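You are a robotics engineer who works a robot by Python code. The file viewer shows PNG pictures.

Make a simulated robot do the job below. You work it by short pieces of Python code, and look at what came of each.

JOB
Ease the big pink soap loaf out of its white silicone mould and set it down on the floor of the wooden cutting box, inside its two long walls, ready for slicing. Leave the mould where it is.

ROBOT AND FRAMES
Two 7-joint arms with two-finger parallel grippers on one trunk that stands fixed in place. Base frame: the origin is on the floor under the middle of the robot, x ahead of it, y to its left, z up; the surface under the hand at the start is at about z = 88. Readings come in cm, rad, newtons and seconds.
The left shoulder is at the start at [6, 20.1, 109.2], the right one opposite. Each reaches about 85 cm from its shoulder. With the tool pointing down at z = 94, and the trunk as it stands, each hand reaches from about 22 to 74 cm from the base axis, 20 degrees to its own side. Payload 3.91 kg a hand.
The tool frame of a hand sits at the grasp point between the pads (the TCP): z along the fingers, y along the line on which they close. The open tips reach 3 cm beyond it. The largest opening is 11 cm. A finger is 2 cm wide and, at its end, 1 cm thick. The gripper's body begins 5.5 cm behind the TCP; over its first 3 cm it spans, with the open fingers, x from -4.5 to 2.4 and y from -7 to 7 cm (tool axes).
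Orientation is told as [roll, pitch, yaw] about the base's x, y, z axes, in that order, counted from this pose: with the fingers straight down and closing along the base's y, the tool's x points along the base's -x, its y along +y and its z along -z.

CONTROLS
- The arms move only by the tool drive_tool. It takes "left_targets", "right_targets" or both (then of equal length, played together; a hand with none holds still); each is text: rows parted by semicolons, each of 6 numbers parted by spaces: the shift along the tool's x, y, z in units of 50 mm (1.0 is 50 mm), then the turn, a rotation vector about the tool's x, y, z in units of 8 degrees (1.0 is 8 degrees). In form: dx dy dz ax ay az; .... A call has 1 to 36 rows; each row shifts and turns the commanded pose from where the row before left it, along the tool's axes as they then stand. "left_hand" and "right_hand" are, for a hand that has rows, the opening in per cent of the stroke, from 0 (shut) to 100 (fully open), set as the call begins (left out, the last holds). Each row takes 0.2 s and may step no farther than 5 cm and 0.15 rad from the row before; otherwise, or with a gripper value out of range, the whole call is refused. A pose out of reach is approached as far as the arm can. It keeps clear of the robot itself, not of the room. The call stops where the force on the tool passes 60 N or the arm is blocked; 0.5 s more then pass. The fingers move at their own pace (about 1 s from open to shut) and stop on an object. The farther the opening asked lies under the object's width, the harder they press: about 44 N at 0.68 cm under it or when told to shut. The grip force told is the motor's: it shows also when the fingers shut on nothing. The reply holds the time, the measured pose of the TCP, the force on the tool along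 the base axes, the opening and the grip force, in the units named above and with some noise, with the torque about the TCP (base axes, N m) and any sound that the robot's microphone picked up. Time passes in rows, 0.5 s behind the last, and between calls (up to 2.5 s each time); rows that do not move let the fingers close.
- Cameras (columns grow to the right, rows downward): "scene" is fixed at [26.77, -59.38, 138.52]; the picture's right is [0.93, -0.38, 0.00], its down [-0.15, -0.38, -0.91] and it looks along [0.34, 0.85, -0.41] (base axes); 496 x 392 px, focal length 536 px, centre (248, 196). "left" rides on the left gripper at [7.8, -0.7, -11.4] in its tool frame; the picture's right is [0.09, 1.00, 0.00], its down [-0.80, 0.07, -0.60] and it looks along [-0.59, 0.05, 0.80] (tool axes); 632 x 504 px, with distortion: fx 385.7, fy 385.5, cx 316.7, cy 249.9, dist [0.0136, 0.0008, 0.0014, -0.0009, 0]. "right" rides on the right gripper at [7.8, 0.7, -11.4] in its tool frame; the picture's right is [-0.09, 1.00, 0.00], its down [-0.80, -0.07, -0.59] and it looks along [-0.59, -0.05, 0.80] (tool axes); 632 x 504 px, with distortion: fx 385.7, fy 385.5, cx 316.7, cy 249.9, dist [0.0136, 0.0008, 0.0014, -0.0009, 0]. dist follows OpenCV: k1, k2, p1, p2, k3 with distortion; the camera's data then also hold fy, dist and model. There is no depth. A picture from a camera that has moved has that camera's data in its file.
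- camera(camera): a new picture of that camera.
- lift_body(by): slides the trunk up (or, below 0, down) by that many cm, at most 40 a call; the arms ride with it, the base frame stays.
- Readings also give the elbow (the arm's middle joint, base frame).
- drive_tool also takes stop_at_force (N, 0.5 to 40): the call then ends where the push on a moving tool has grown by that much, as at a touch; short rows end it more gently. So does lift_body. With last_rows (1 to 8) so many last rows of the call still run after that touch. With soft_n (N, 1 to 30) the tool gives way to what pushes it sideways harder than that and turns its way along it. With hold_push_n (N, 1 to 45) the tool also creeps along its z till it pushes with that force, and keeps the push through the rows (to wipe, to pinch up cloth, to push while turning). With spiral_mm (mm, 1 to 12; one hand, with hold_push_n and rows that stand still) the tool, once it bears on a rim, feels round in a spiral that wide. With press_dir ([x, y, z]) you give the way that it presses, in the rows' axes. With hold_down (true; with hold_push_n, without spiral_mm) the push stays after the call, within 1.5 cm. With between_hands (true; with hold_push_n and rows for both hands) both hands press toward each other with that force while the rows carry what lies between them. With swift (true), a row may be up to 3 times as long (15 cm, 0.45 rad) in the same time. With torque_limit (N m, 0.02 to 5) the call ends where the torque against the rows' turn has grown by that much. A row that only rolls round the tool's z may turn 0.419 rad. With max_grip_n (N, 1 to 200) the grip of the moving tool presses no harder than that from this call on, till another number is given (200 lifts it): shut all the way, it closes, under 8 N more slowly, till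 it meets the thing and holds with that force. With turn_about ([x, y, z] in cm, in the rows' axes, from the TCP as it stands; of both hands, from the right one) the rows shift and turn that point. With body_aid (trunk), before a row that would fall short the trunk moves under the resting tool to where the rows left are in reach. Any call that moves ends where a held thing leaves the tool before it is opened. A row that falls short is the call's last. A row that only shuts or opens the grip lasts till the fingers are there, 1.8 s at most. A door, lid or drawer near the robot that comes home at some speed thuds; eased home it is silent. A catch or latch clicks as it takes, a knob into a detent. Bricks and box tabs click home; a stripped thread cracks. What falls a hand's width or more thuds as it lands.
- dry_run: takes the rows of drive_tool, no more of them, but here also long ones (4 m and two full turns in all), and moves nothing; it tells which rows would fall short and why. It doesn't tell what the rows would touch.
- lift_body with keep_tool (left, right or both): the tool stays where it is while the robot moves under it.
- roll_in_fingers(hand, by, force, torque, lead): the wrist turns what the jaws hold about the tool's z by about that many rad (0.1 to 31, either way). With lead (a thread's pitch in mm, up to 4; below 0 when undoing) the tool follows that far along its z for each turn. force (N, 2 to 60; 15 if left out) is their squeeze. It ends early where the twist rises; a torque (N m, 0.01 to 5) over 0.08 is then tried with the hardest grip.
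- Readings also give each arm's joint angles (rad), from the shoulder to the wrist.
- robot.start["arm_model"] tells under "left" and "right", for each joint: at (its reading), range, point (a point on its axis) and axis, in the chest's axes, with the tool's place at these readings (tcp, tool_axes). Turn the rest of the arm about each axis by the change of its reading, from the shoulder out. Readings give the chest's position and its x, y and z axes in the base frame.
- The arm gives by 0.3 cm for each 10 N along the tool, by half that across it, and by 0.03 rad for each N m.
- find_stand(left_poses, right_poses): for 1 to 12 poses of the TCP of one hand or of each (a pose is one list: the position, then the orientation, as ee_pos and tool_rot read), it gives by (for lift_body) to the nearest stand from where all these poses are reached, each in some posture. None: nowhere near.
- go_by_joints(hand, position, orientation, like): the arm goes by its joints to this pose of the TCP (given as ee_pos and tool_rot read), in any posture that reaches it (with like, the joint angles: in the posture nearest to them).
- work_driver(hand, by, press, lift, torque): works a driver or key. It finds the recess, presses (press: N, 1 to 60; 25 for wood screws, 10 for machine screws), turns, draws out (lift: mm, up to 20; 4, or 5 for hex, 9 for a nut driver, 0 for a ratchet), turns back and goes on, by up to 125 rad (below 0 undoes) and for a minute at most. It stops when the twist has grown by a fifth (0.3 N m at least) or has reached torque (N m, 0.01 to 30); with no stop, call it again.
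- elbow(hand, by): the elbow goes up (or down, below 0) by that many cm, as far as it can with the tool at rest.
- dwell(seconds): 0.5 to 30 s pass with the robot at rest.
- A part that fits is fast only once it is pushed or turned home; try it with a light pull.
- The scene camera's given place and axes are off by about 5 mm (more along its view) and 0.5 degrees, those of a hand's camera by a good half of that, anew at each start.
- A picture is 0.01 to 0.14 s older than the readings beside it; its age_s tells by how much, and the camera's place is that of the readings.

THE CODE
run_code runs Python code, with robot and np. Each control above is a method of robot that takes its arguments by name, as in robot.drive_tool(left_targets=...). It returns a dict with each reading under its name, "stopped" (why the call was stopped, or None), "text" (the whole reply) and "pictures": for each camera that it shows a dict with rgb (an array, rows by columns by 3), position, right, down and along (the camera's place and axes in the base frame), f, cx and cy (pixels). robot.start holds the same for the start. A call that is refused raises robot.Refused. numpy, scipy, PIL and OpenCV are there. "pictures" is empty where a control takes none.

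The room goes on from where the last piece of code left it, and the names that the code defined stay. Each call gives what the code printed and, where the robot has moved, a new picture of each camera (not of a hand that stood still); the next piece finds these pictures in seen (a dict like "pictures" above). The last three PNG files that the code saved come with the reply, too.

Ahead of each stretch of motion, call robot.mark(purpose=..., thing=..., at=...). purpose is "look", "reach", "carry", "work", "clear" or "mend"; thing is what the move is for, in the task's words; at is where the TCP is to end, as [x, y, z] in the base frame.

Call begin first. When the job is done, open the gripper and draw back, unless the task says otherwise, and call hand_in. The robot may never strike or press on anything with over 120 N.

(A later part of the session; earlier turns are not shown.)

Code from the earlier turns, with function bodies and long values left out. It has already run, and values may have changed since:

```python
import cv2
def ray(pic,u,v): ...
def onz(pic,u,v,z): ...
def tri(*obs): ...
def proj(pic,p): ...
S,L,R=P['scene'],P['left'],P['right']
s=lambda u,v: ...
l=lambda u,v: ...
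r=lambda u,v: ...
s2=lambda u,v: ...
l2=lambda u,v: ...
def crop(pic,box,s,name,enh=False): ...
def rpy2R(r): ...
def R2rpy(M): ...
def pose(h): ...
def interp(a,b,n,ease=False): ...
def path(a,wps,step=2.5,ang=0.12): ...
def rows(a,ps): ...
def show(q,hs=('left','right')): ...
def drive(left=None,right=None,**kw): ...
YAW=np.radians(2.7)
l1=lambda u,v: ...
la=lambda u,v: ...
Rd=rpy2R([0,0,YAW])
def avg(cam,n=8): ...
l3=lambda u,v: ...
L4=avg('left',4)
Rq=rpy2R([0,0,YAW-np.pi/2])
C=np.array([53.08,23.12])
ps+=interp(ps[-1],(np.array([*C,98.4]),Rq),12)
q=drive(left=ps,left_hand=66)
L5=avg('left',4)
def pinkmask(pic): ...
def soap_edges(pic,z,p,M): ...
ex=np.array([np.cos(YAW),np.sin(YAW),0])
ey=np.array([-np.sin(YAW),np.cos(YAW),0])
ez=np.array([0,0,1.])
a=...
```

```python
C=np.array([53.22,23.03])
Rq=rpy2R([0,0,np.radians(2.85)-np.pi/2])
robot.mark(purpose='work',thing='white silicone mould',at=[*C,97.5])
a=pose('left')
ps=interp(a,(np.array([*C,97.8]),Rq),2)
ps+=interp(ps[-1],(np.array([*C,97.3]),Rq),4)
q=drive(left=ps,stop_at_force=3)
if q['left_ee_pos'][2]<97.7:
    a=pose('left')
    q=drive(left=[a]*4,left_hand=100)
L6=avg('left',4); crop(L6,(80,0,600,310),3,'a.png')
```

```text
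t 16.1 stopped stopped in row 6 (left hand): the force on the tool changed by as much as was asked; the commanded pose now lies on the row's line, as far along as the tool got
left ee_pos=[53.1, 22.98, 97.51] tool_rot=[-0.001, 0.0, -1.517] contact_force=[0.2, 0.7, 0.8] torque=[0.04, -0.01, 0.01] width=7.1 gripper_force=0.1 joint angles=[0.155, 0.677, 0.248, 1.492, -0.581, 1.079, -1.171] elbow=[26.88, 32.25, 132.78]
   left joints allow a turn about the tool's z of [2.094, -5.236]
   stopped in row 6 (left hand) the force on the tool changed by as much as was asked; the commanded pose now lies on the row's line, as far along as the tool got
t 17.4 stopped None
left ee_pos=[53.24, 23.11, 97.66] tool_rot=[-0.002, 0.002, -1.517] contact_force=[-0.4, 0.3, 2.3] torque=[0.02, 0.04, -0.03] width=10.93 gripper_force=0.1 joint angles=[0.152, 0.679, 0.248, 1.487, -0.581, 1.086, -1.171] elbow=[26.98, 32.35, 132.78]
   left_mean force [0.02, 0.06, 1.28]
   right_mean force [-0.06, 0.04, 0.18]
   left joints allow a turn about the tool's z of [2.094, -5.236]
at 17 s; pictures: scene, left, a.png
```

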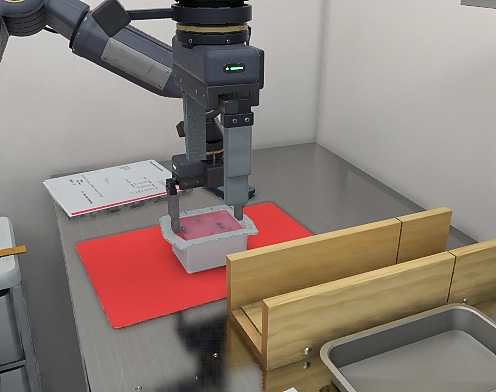

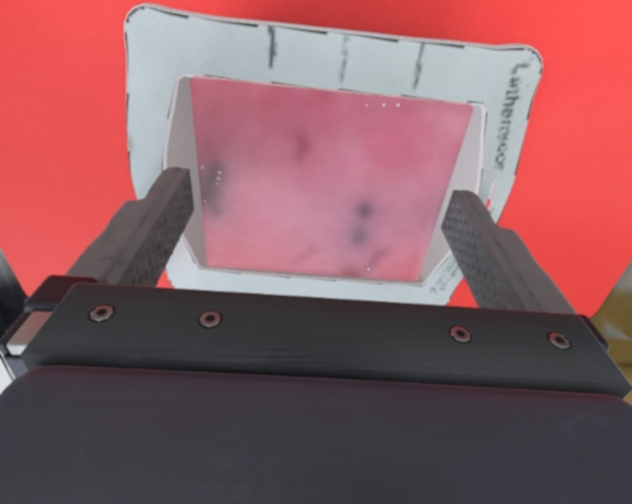

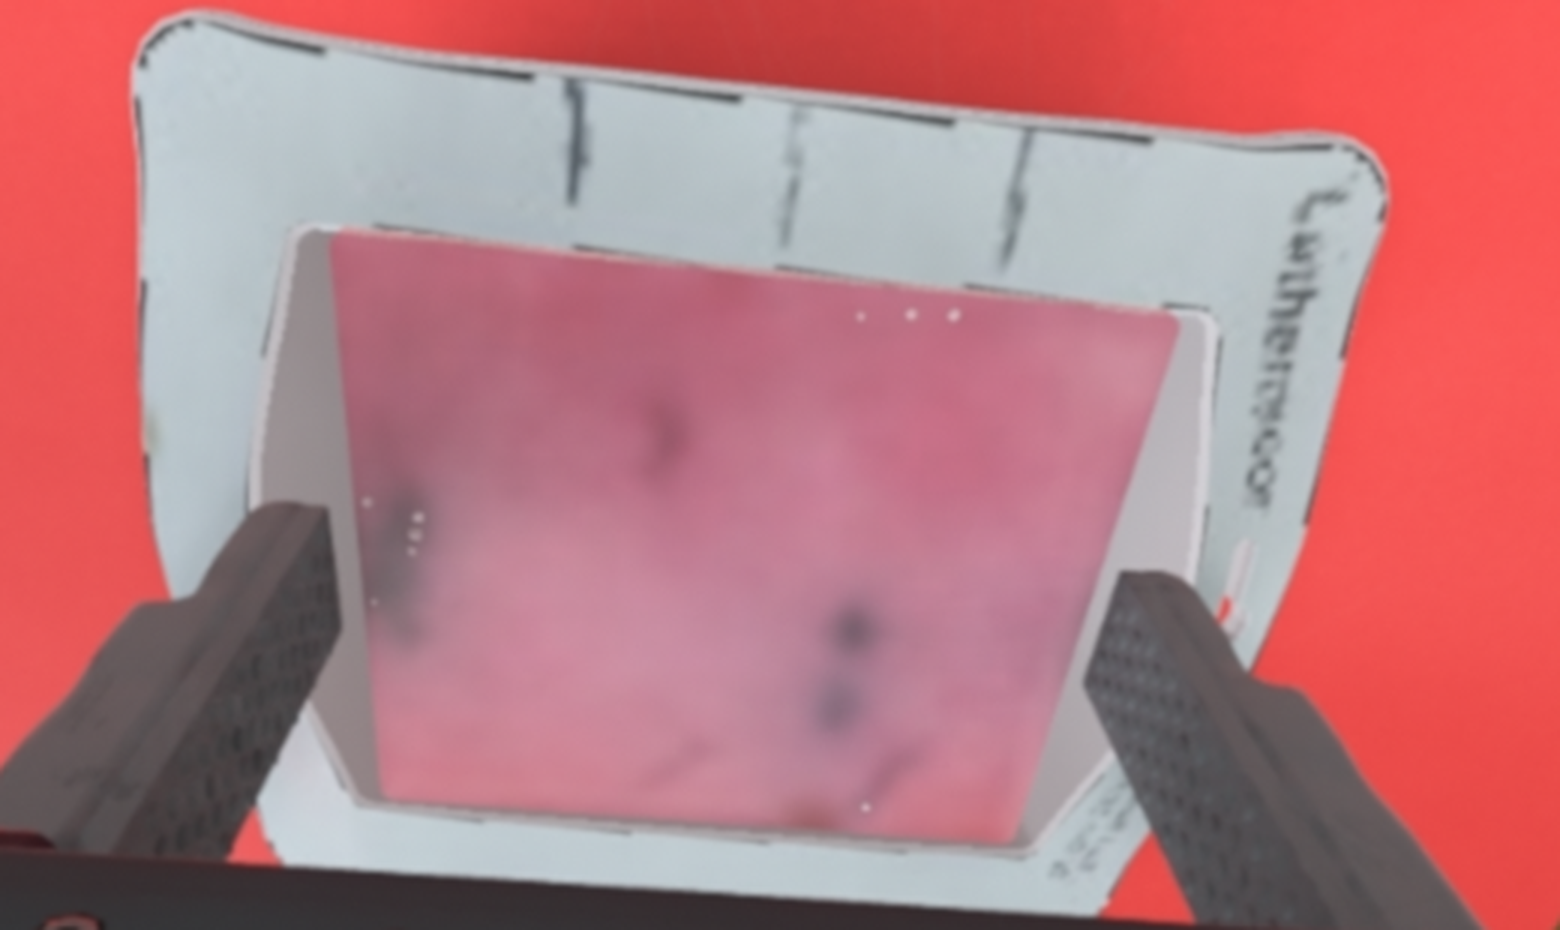

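```python
robot.mark(purpose='reach',thing='big pink soap loaf',at=[53.25,23.08,95.45])
a=pose('left')
q=drive(left=interp(a,(a[0]+[0.03,0,-2.1],a[1]),8),stop_at_force=25)
L7=avg('left',4); crop(L7,(80,0,600,310),3,'a.png')
S7=avg('scene',4); crop(S7,(145,170,275,285),9,'b.png')
```

```text
t 19.4 stopped None
left ee_pos=[53.43, 22.89, 96.34] tool_rot=[0.016, 0.001, -1.516] contact_force=[-0.4, 1.0, 22.0] torque=[0.01, -0.52, 0.02] width=10.96 gripper_force=0.1 joint angles=[0.155, 0.7, 0.239, 1.497, -0.597, 1.038, -1.161] elbow=[27.43, 32.34, 132.37]
   left joints allow a turn about the tool's z of [2.094, -5.236]
at 19 s; pictures: scene, left, a.png, b.png
```

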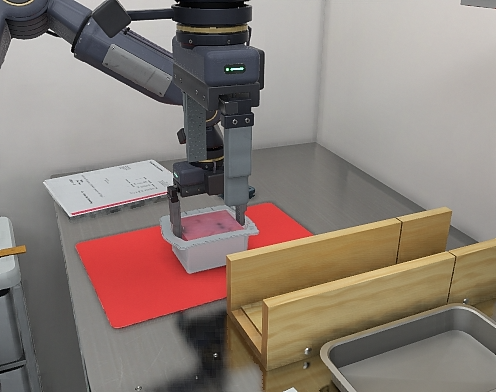

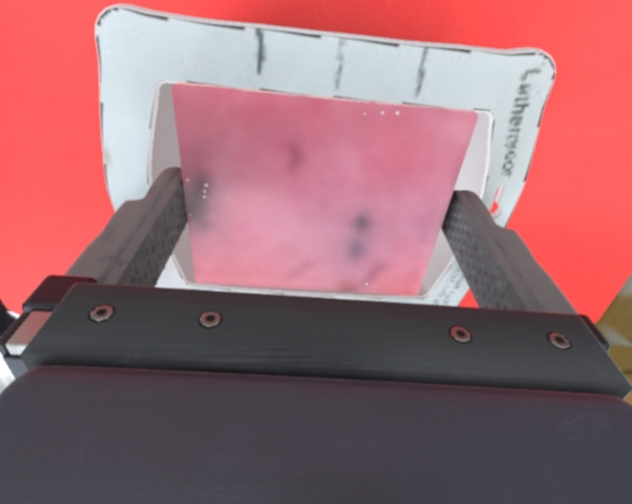

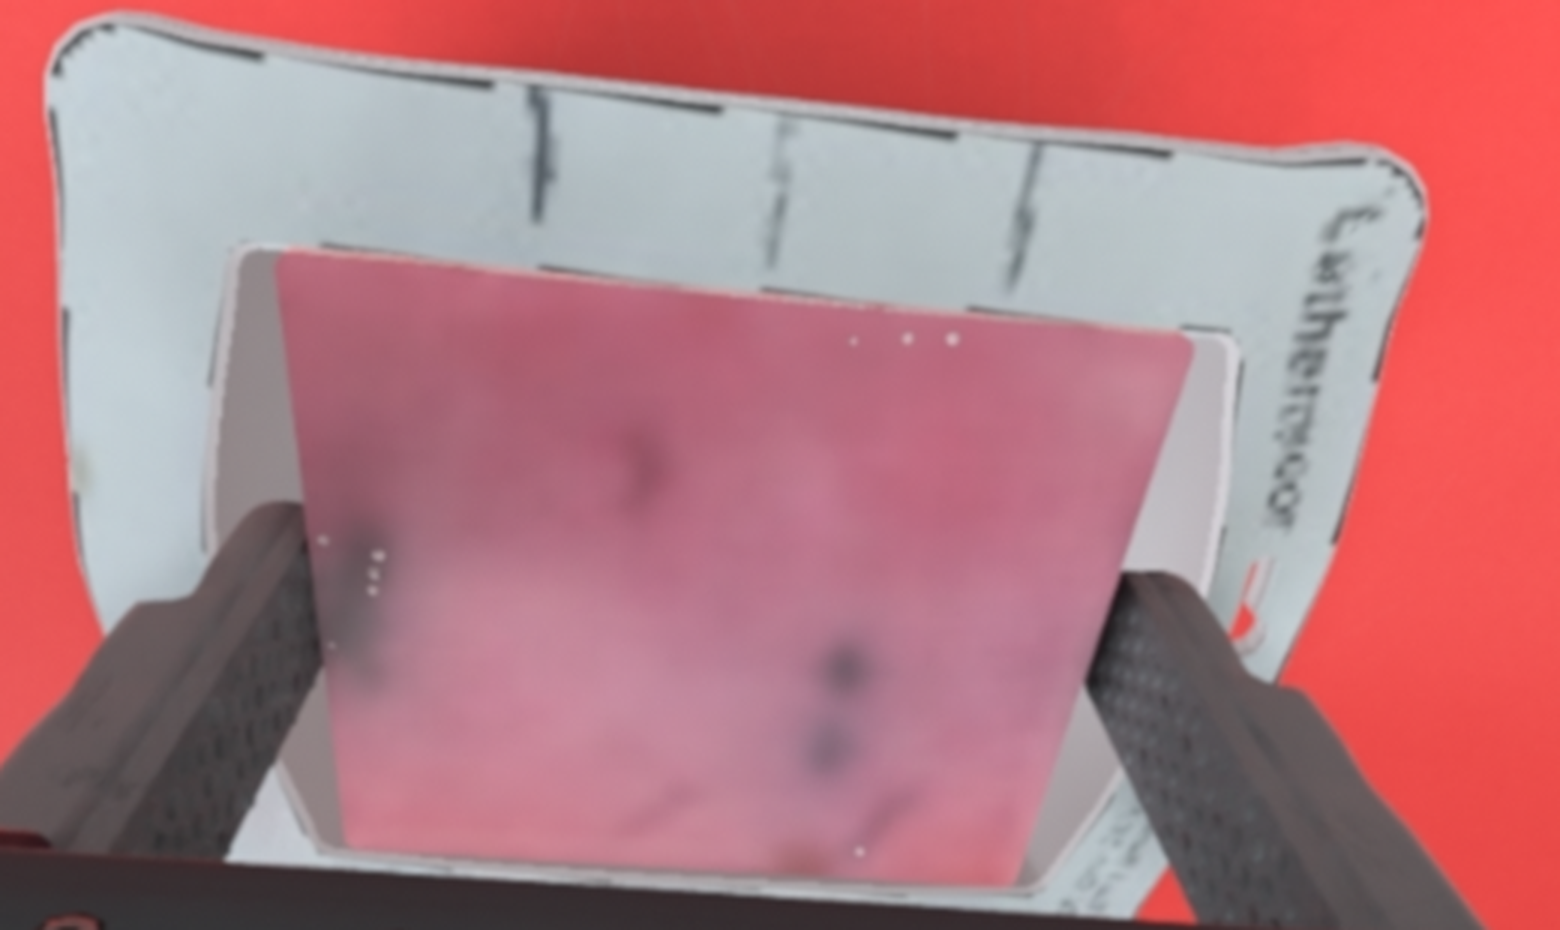

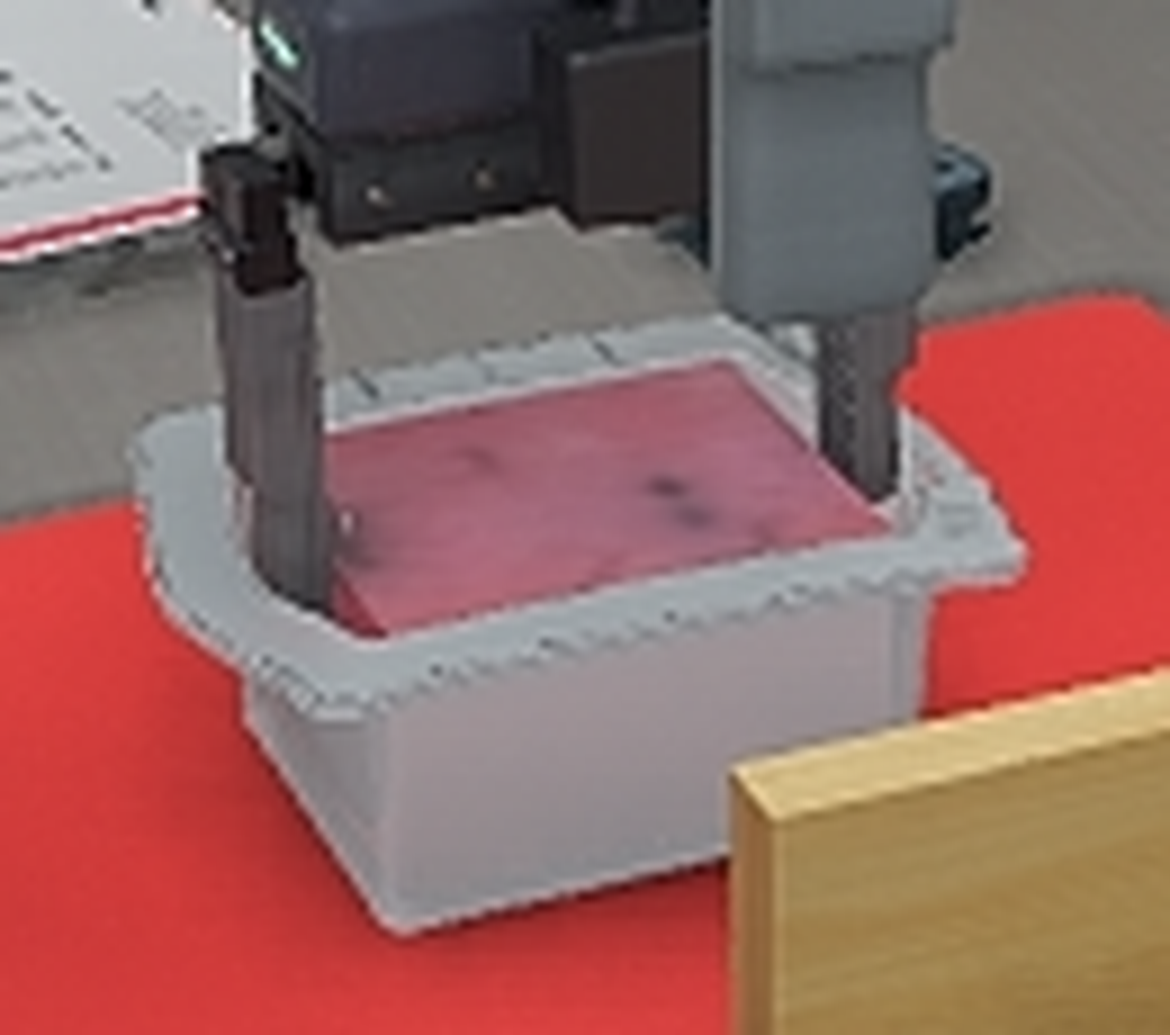

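```python
a=pose('left')
ps=interp(a,(a[0]+[-0.12,0,0],a[1]),2)
ps+=interp(ps[-1],(ps[-1][0]+[0,0,-0.5],a[1]),3)
ps+=[ps[-1]]*2
q=drive(left=ps,left_hand=95,stop_at_force=12)
L8=avg('left',4); crop(L8,(80,0,600,310),3,'a.png')
S8=avg('scene',4); crop(S8,(145,170,275,285),9,'b.png')
```

```text
t 21.6 stopped None
left ee_pos=[53.08, 22.92, 95.82] tool_rot=[0.008, -0.003, -1.519] contact_force=[0.8, -1.8, 20.0] torque=[-0.02, 0.12, -0.02] width=10.48 gripper_force=43.4 joint angles=[0.162, 0.705, 0.239, 1.506, -0.595, 1.028, -1.162] elbow=[27.64, 32.51, 131.96]
   left_mean force [0.68, -0.99, 18.97]
   right_mean force [-0.01, -0.04, -0.14]
   left joints allow a turn about the tool's z of [2.094, -5.236]
at 22 s; pictures: scene, left, a.png, b.png
```

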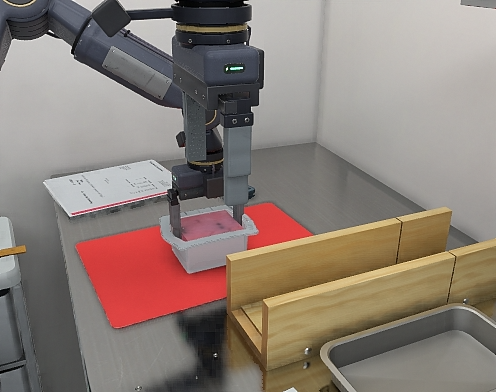

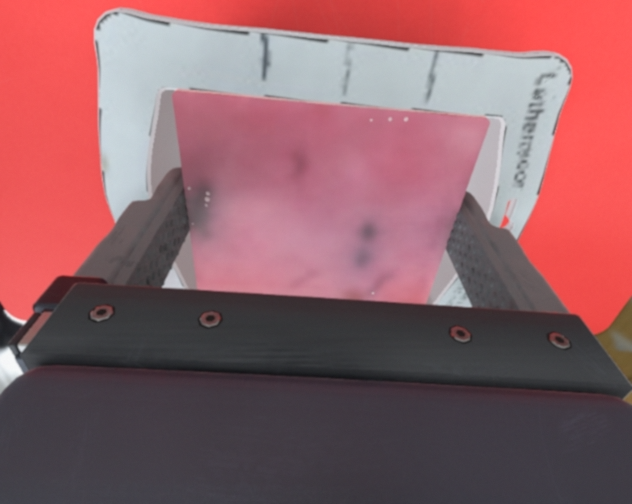

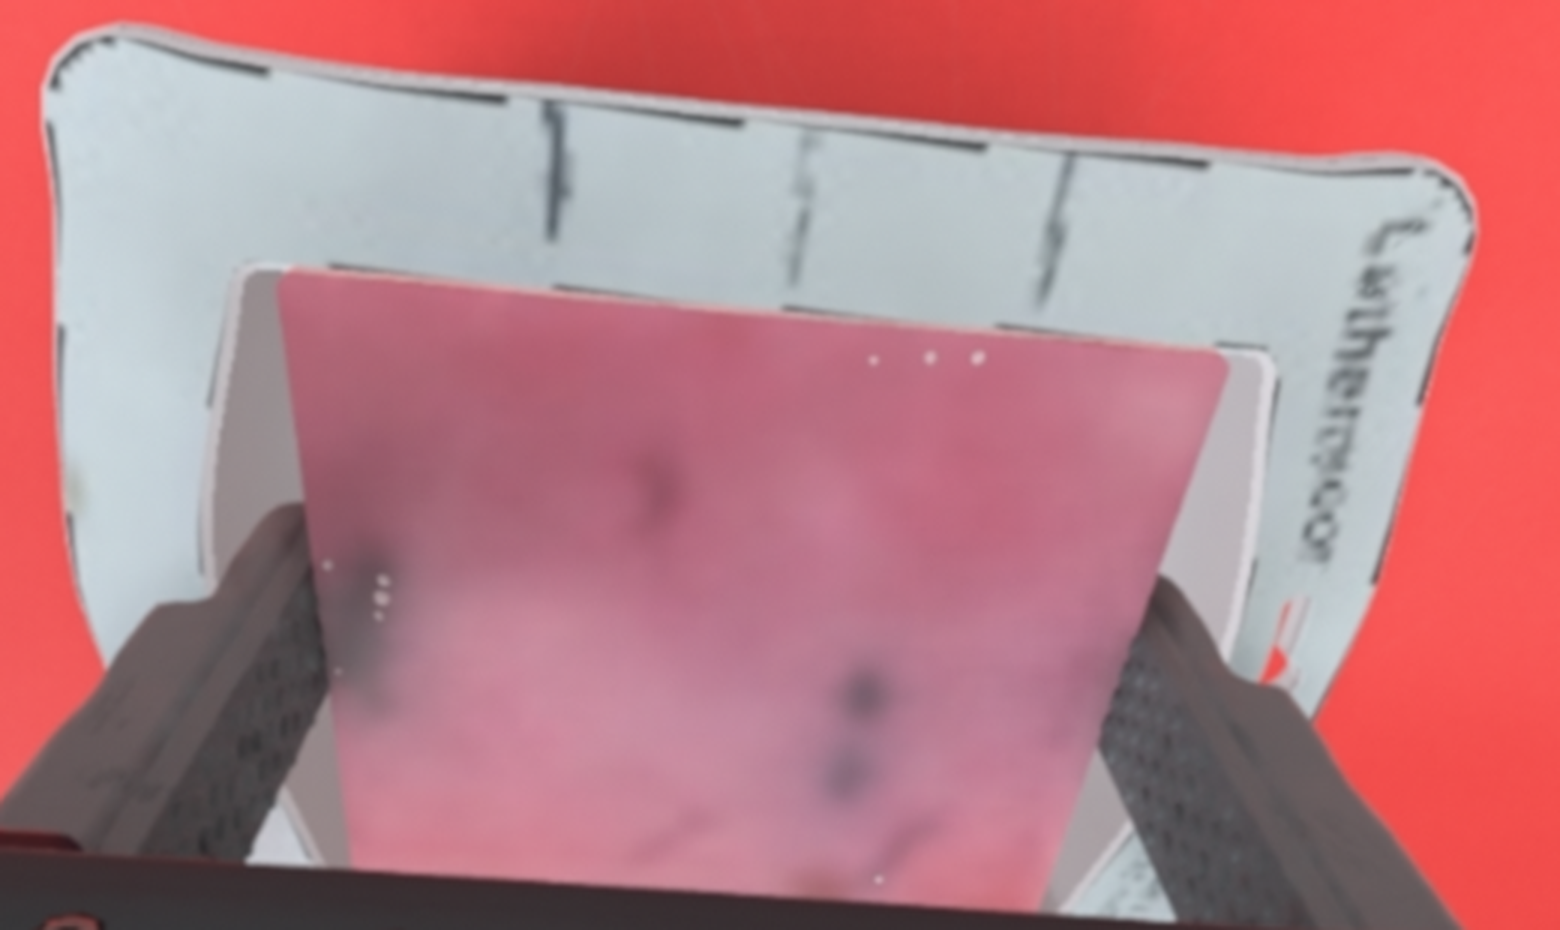

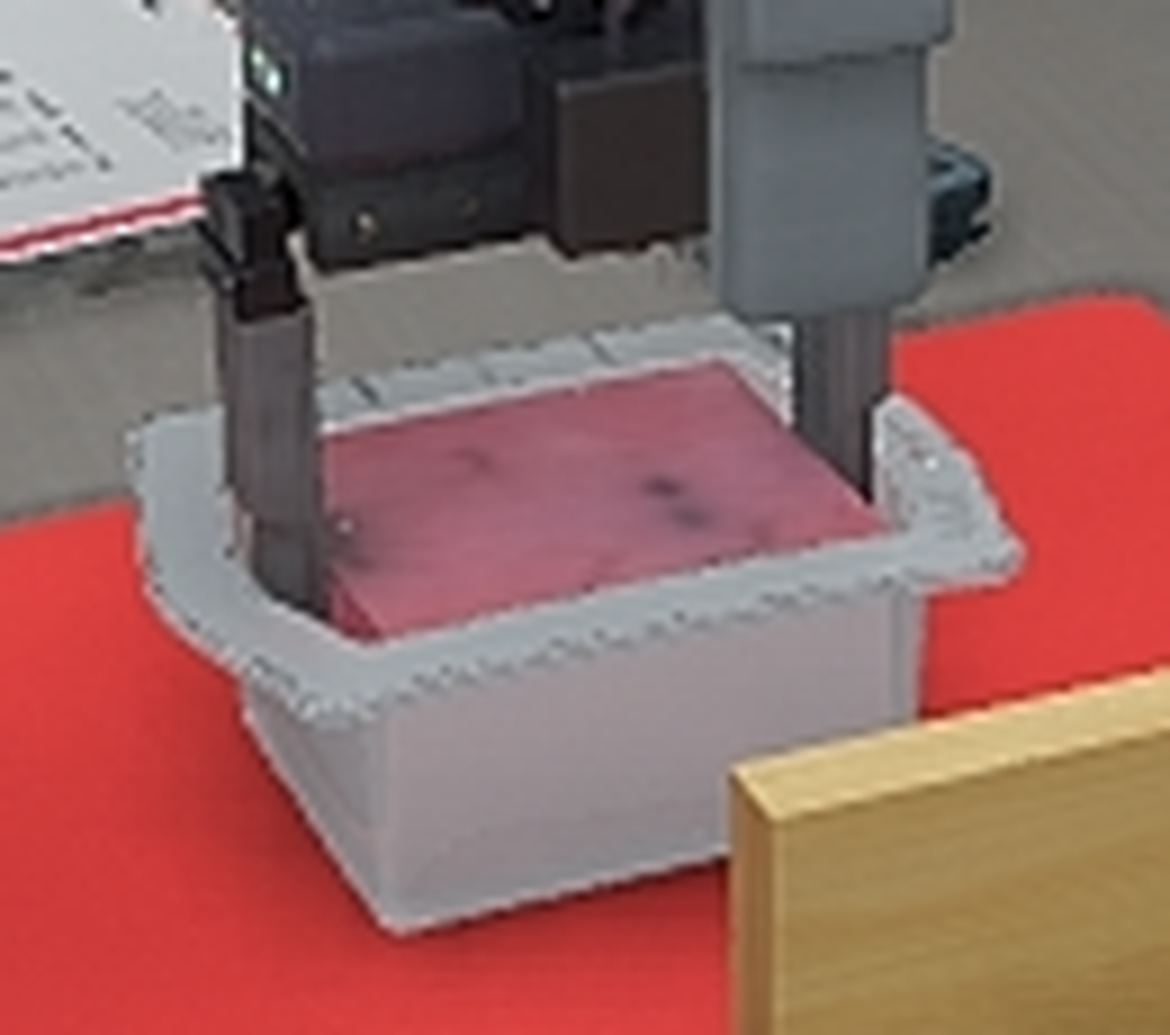

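```python
a=pose('left')
ps=[a]*4+interp(a,(a[0]+[0.05,0,0.55],a[1]),2)+[(a[0]+[0.05,0,0.55],a[1])]*2
q=drive(left=ps,left_hand=0,max_grip_n=35)
# size of the hand camera's housing, from the start picture
print(proj(S,R['position']),[onz(S,u/3,v/3,z).round(1) for u,v,z in[(330,110,132.)]])
def bez(P_,t):
    P_=[np.array(p,float) for p in P_]
    while len(P_)>1: P_=[a*(1-t)+b*t for a,b in zip(P_[:-1],P_[1:])]
    return P_[0]
C3=np.array([53.15,22.97,0]); el=20
Rr=rpy2R([0,-np.radians(90-el),YAW])
tcp=C3+95.85*ez-2.2*ex-3*Rr[:,2]
a=pose('right')
pre=tcp-7.5*ex+2.2*ez
N=20
ori=interp(a,(a[0],Rr),N)
ps=[]
for i in range(1,N+1):
    t=i/N; t=t*t*(2-t)*0.6+0.4*t
    ps.append((bez([a[0],[41,5,116],pre+[-3,-0.2,3],pre],t),ori[i-1][1]))
ps+=interp(ps[-1],(tcp-3.5*ex+1.3*ez,Rr),3)
plan=ps
print(tcp,np.round([p[0] for p in ps],1))
print(robot.dry_run(right_targets=rows(a,ps+interp(ps[-1],(tcp,Rr),3)))['text'])
```

```text
t 23.4 stopped None
left ee_pos=[53.04, 22.94, 95.84] tool_rot=[0.008, -0.001, -1.519] contact_force=[0.2, 0.7, 6.5] torque=[-0.01, -0.03, -0.05] width=10.48 gripper_force=43.1 joint angles=[0.161, 0.7, 0.237, 1.511, -0.597, 1.026, -1.161] elbow=[27.57, 32.29, 132.24]
   left_mean force [1.23, -0.4, 7.15]
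   right_mean force [-0.2, 0.23, 0.12]
   left joints allow a turn about the tool's z of [2.094, -5.236]
[127.02595983  30.16085556] [array([ 34.,  -9., 132.])]
[48.13649394 22.73356906 96.87606043] [[ 42.7 -11.2 121. ]
 [ 42.6  -9.7 120.5]
 [ 42.4  -8.  119.9]
 [ 42.1  -6.  119.1]
 [ 41.8  -3.8 118.1]
 [ 41.6  -1.5 117. ]
 [ 41.2   0.9 115.8]
 [ 40.9   3.4 114.4]
 [ 40.6   5.9 112.9]
 [ 40.3   8.4 111.4]
 [ 40.   10.8 109.8]
 [ 39.8  13.  108.2]
 [ 39.6  15.1 106.6]
 [ 39.5  17.  105.1]
 [ 39.4  18.6 103.7]
 [ 39.5  20.  102.4]
 [ 39.7  21.  101.3]
 [ 39.9  21.8 100.4]
 [ 40.2  22.2  99.6]
 [ 40.6  22.4  99.1]
 [ 42.   22.4  98.8]
 [ 43.3  22.5  98.5]
 [ 44.6  22.6  98.2]]
every row is in reach
at 23 s; pictures: scene
```

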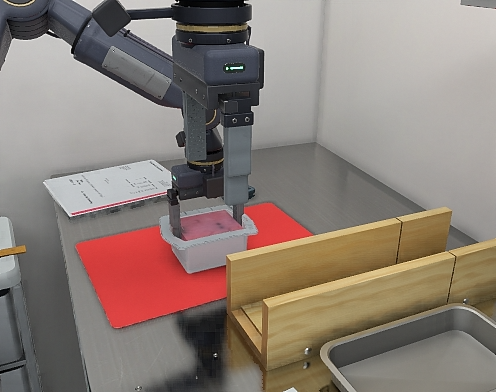

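```python
robot.mark(purpose='reach',thing='white silicone mould',at=list(tcp))
q=drive(right=plan,right_hand=86)
show(q,['left'])
```

```text
t 29.1 stopped None
right ee_pos=[44.37, 22.55, 98.12] tool_rot=[-0.012, -1.219, 0.055] contact_force=[-0.2, 0.3, -1.0] torque=[-0.04, 0.01, 0.0] width=9.51 gripper_force=0.1 joint angles=[-1.148, 1.227, -0.061, 1.571, -1.778, 1.073, 2.423] elbow=[19.0, 3.17, 129.58]
   right joints allow a turn about the tool's z of [0.524, -5.411]
t 29.1 stopped None
left ee_pos=[52.99, 23.02, 95.84] tool_rot=[0.007, -0.001, -1.519] contact_force=[0.5, -1.2, 8.2] torque=[-0.02, 0.0, -0.01] width=10.48 gripper_force=42.6 joint angles=[0.161, 0.702, 0.237, 1.511, -0.595, 1.03, -1.161] elbow=[27.57, 32.29, 132.24]
   right joints allow a turn about the tool's z of [0.524, -5.411]
at 29 s; pictures: scene, right
```

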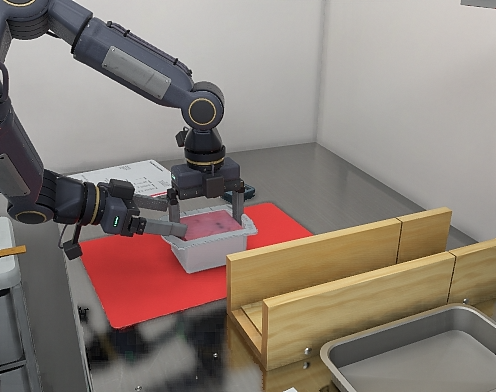

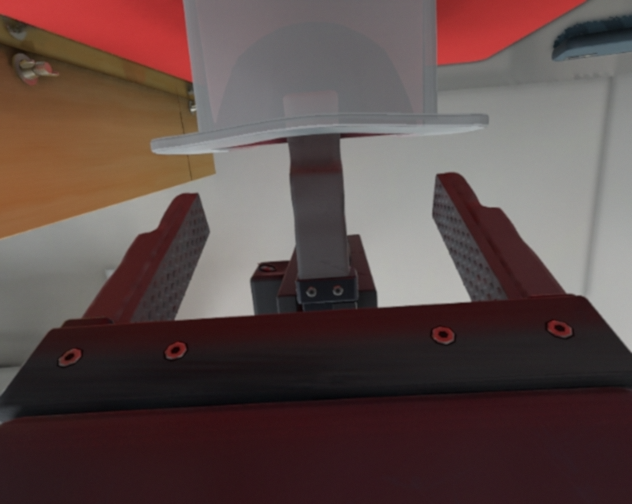

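```python
R9=avg('right',4);S9=avg('scene',4);L9=avg('left',4)
crop(R9,(130,0,530,320),3,'a.png');crop(S9,(50,130,290,290),6,'b.png');crop(L9,(0,0,632,330),2,'c.png')
p,M=pose('right')
for y in(-4.755,4.755):
    w=p+M@[1,y,3]; print(w,(w-C3)@ey,((proj(R9,w)+.5-[130,0])*3).round())
pl,Ml=pose('left')
for x in(-1,1):
    w=pl+Ml@[x,-6.24,3]; print('left tip',w,((proj(R9,w)+.5-[130,0])*3).round())
for y in(-4.3,4.3):
  for z in (91,93):
    w=C3-5.2*ex+y*ey+z*ez; print('soap',((proj(R9,w)+.5-[130,0])*3).round())
```

```text
[47.04761132 17.89950551 96.1672267 ] -4.777403739728314 [214. 551.]
[46.63182881 27.40033066 96.12790364] 4.732460348407371 [925. 493.]
left tip [46.83142371 21.69633267 92.79739538] [468. 258.]
left tip [46.72787742 23.69364941 92.79539538] [628. 244.]
soap [213. 143.]
soap [237. 306.]
soap [873.  81.]
soap [873. 250.]
at 29 s; pictures: a.png, b.png, c.png
```

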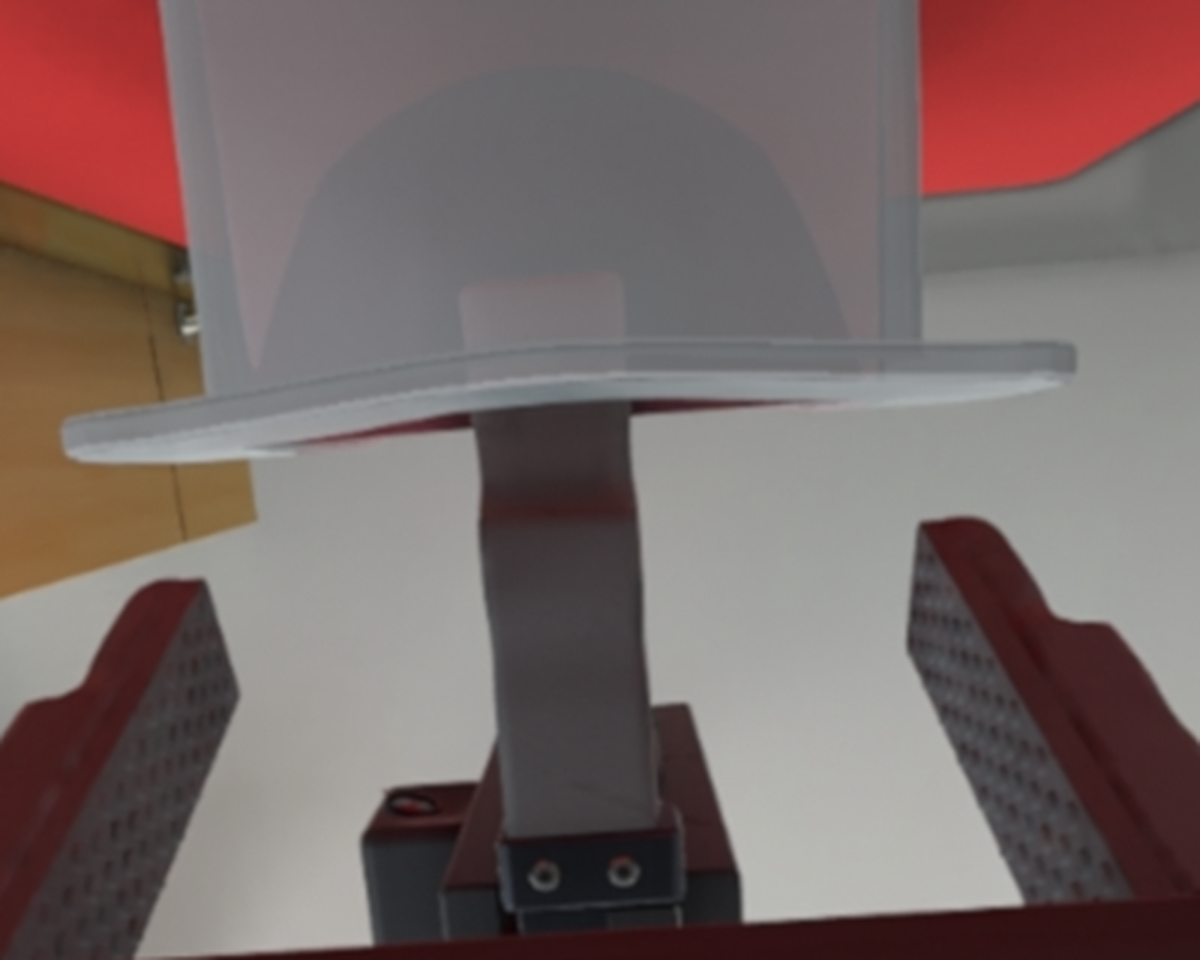

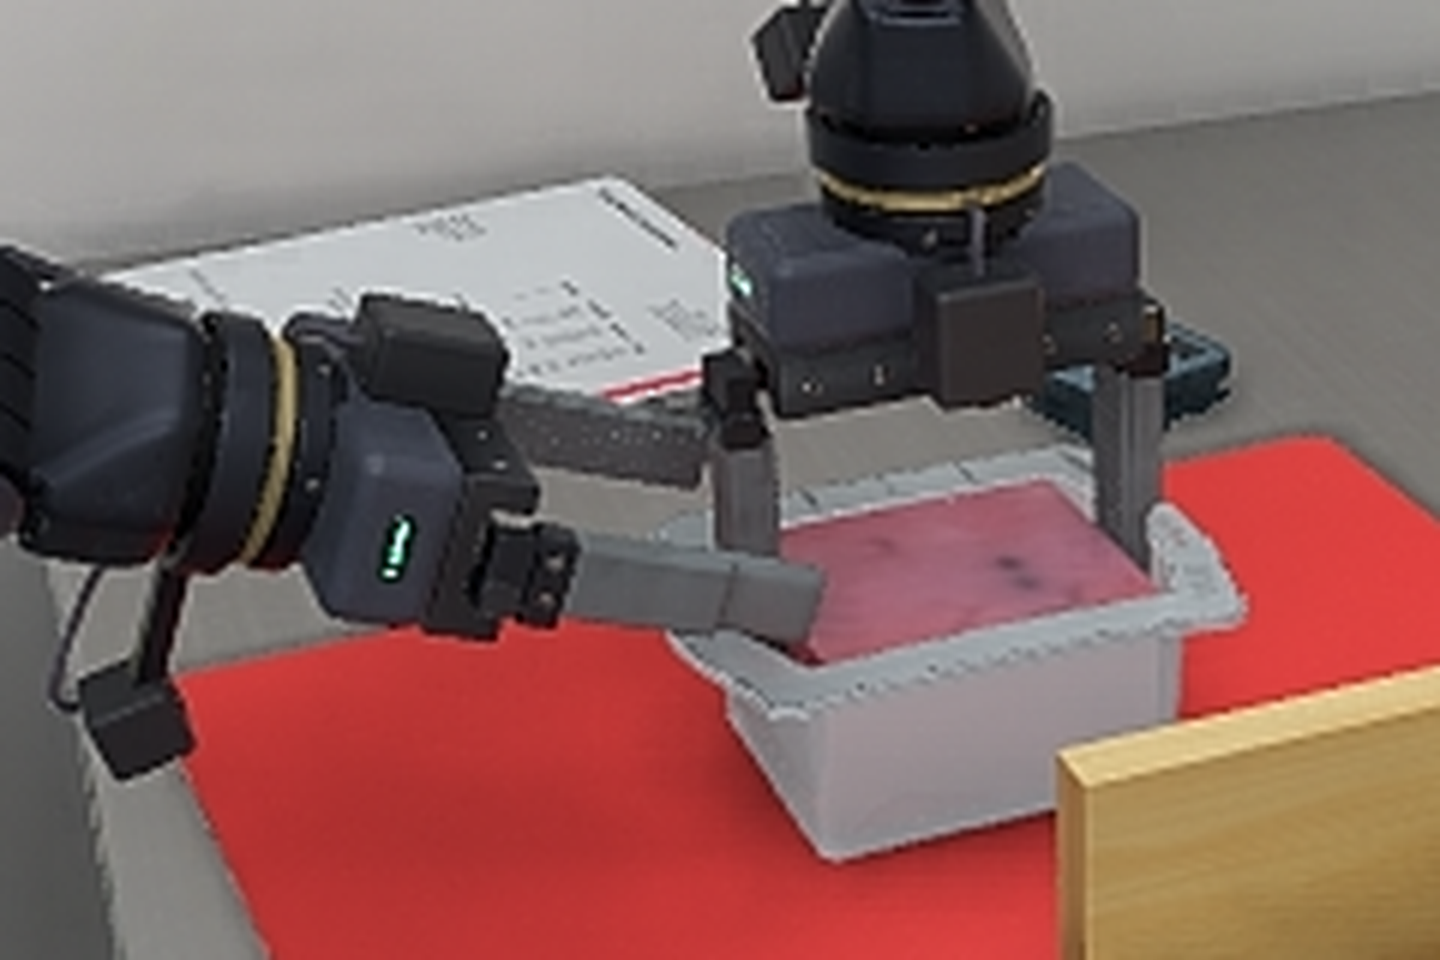

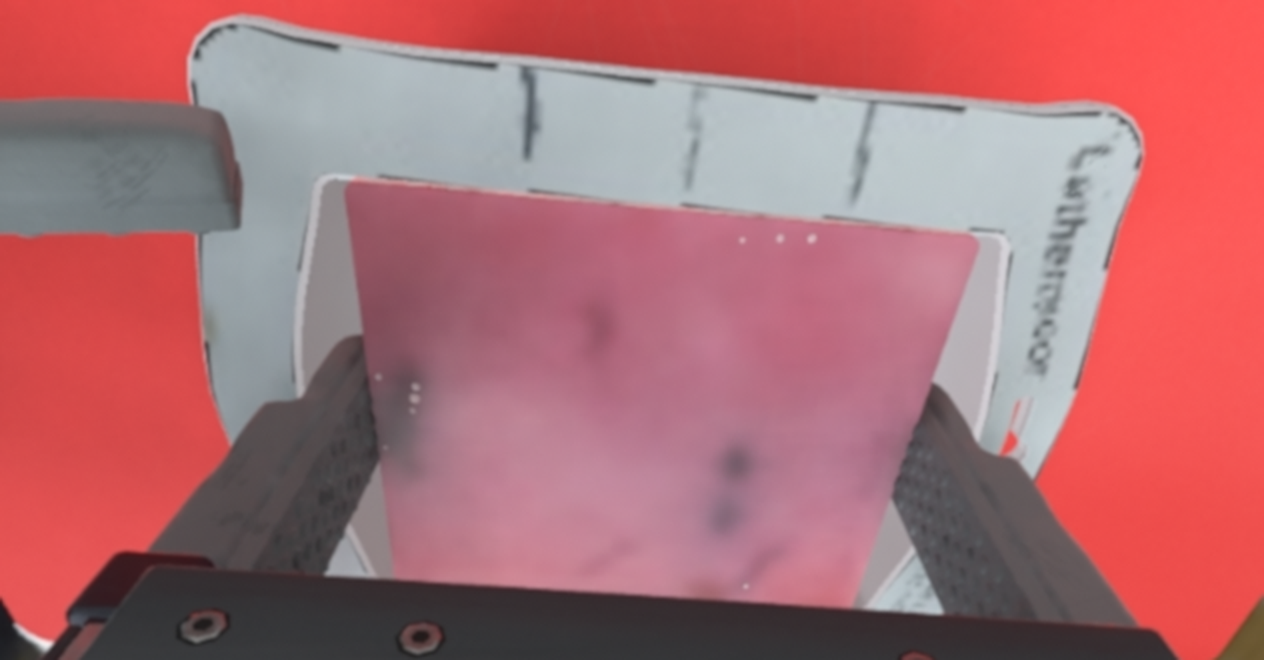

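```python
tcp=C3+95.7*ez-1.4*ex-3*Rr[:,2]
robot.mark(purpose='reach',thing='white silicone mould',at=list(tcp))
a=pose('right')
ps=interp(a,(tcp+0.7*ez,Rr),5)
ps+=interp(ps[-1],(tcp-0.5*ez,Rr),6)
print(robot.dry_run(right_targets=rows(a,ps))['text'])
q=drive(right=ps,stop_at_force=4)
show(q,['left'])
L10=avg('left',4);S10=avg('scene',4)
crop(S10,(50,130,290,290),6,'b.png');crop(L10,(0,0,632,330),2,'c.png')
```

```text
every row is in reach
t 32.8 stopped stopped in row 11 (right hand): the force on the tool changed by as much as was asked; the commanded pose now lies on the row's line, as far along as the tool got
right ee_pos=[48.99, 22.68, 96.72] tool_rot=[0.003, -1.227, 0.04] contact_force=[0.9, 1.2, 2.6] torque=[0.01, -0.04, 0.05] width=9.51 gripper_force=0.5 joint angles=[-1.079, 1.293, -0.099, 1.464, -1.831, 1.012, 2.409] elbow=[21.71, 3.71, 127.76]
   right joints allow a turn about the tool's z of [0.698, -5.411]
   stopped in row 11 (right hand) the force on the tool changed by as much as was asked; the commanded pose now lies on the row's line, as far along as the tool got
t 32.8 stopped stopped in row 11 (right hand): the force on the tool changed by as much as was asked; the commanded pose now lies on the row's line, as far along as the tool got
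left ee_pos=[53.13, 22.98, 95.94] tool_rot=[0.005, -0.003, -1.518] contact_force=[-2.2, -0.8, 3.4] torque=[-0.02, -0.02, -0.01] width=10.48 gripper_force=42.7 joint angles=[0.159, 0.702, 0.237, 1.508, -0.595, 1.033, -1.162] elbow=[27.62, 32.15, 132.4]
   right joints allow a turn about the tool's z of [0.698, -5.411]
   stopped in row 11 (right hand) the force on the tool changed by as much as was asked; the commanded pose now lies on the row's line, as far along as the tool got
at 33 s; pictures: scene, right, b.png, c.png
```

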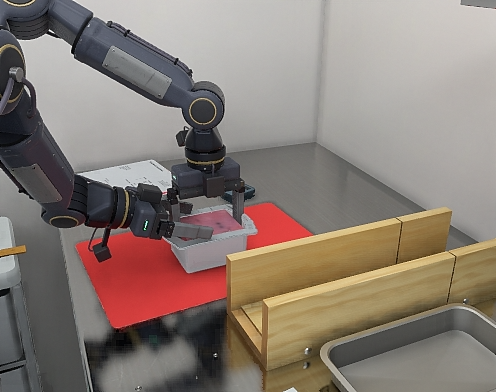

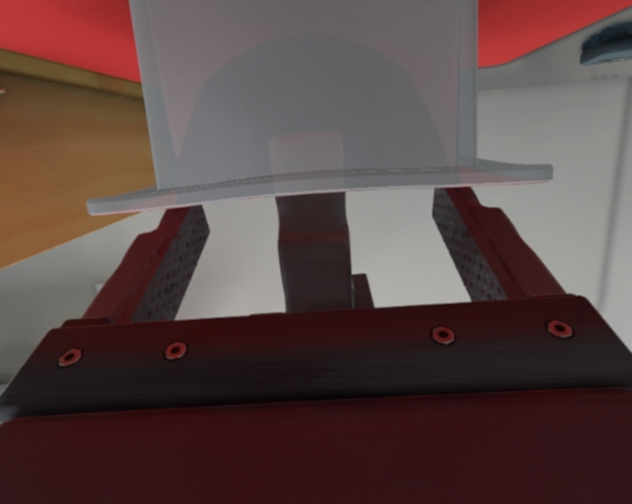

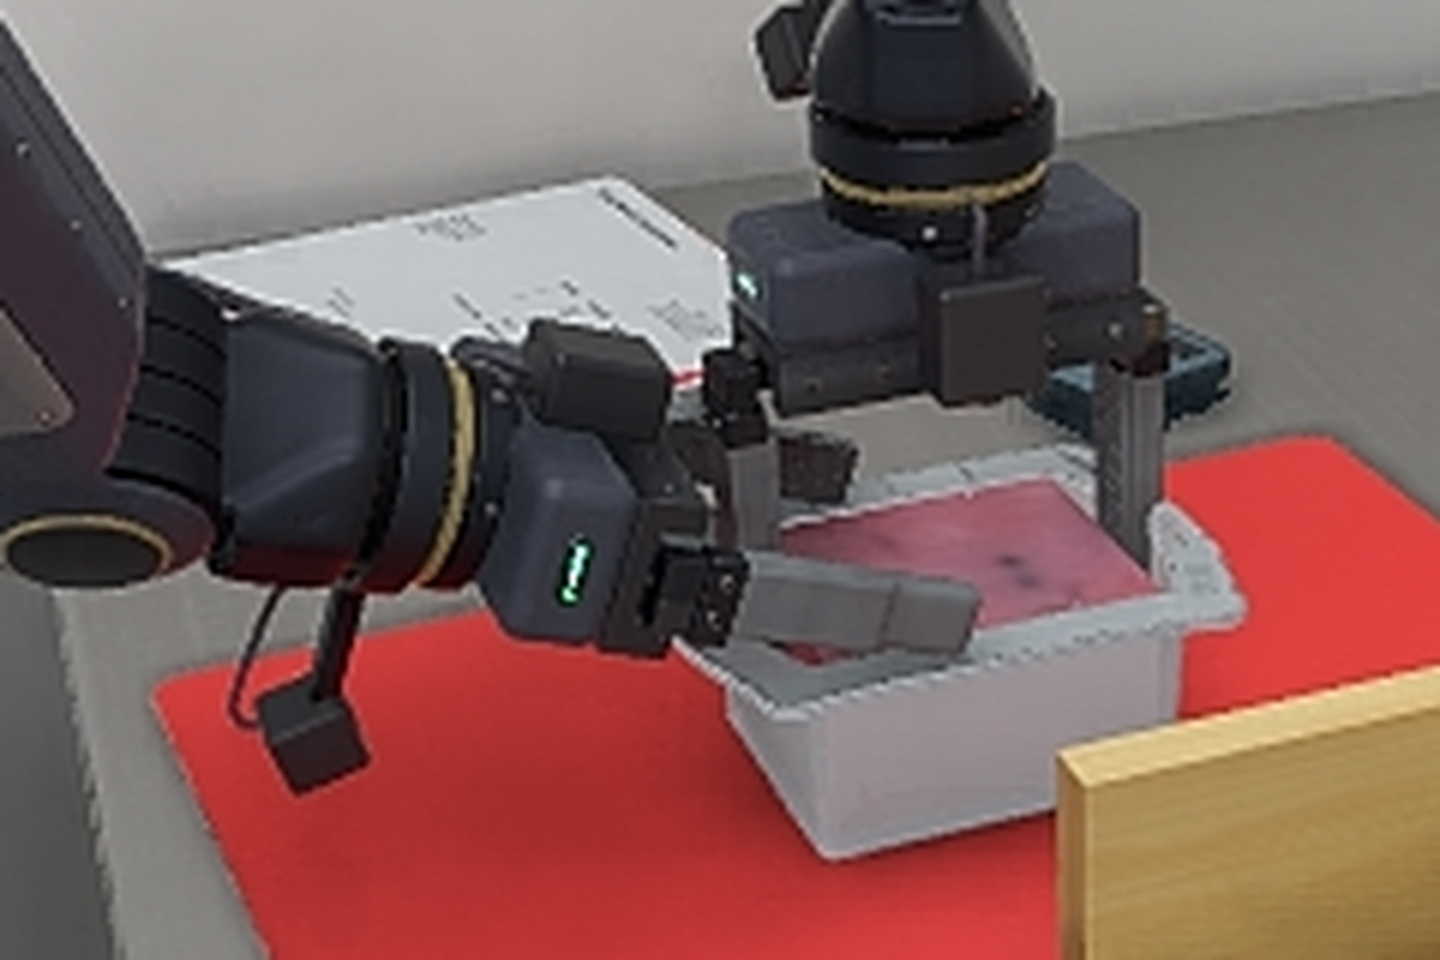

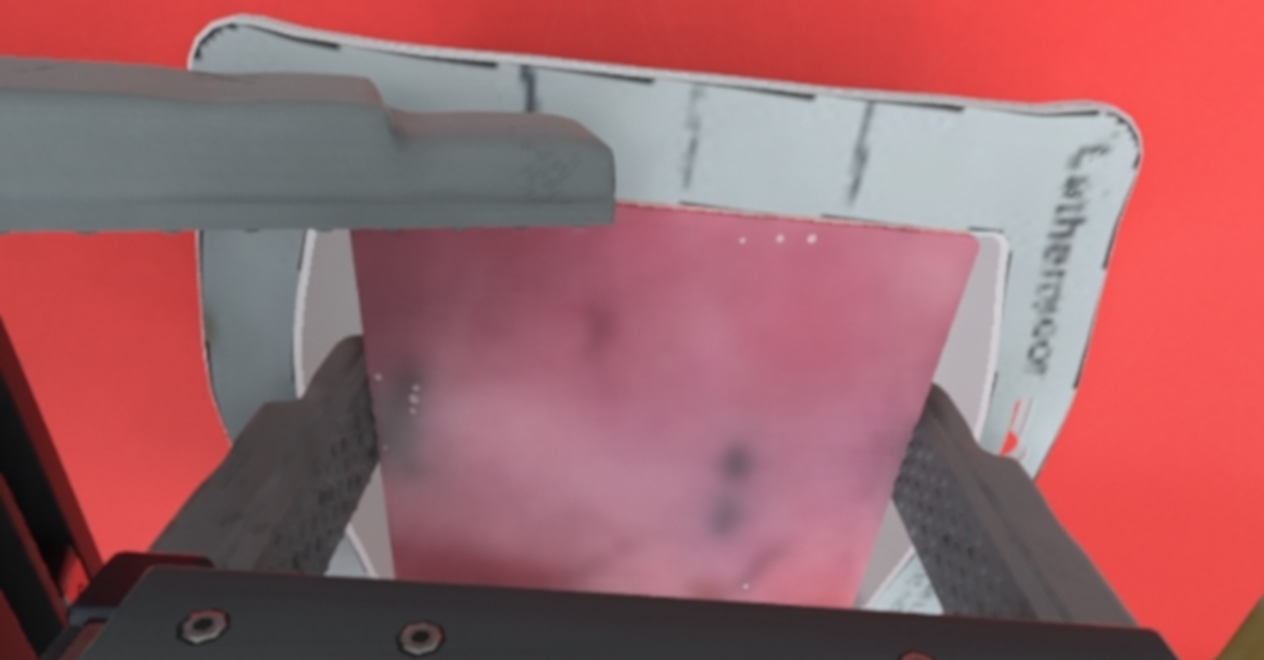

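```python
print([( (onz(L10,u/2,v/2,z)-C3)@ey).round(2) for u,v,z in[(612,222,96.6),(640,206,94.7),(200,230,98.0)]])
robot.mark(purpose='work',thing='big pink soap loaf',at=[53.1,22.98,104])
a=pose('left')
ps=interp(a,(a[0]+[0,0,3],a[1]),12)
q=drive(left=ps,stop_at_force=35)
show(q,['right'])
R11=avg('right',4);S11=avg('scene',4)
crop(S11,(50,130,290,290),5,'b.png');crop(R11,(0,0,632,330),2,'c.png')
```

```text
[np.float64(4.64), np.float64(4.35), np.float64(4.52)]
t 35.6 stopped None
left ee_pos=[53.08, 23.01, 99.18] tool_rot=[0.009, -0.003, -1.517] contact_force=[1.3, -0.1, -6.2] torque=[0.03, -0.09, 0.02] width=10.48 gripper_force=43.0 joint angles=[0.147, 0.649, 0.255, 1.487, -0.569, 1.105, -1.178] elbow=[26.03, 32.05, 133.4]
   left joints allow a turn about the tool's z of [2.094, -4.887]
t 35.6 stopped None
right ee_pos=[48.96, 22.69, 96.71] tool_rot=[0.004, -1.228, 0.045] contact_force=[0.2, 0.2, 3.4] torque=[0.03, -0.1, 0.01] width=9.46 gripper_force=0.0 joint angles=[-1.08, 1.292, -0.099, 1.47, -1.838, 1.009, 2.414] elbow=[21.36, 3.47, 127.84]
   left joints allow a turn about the tool's z of [2.094, -4.887]
at 36 s; pictures: scene, left, b.png, c.png
```

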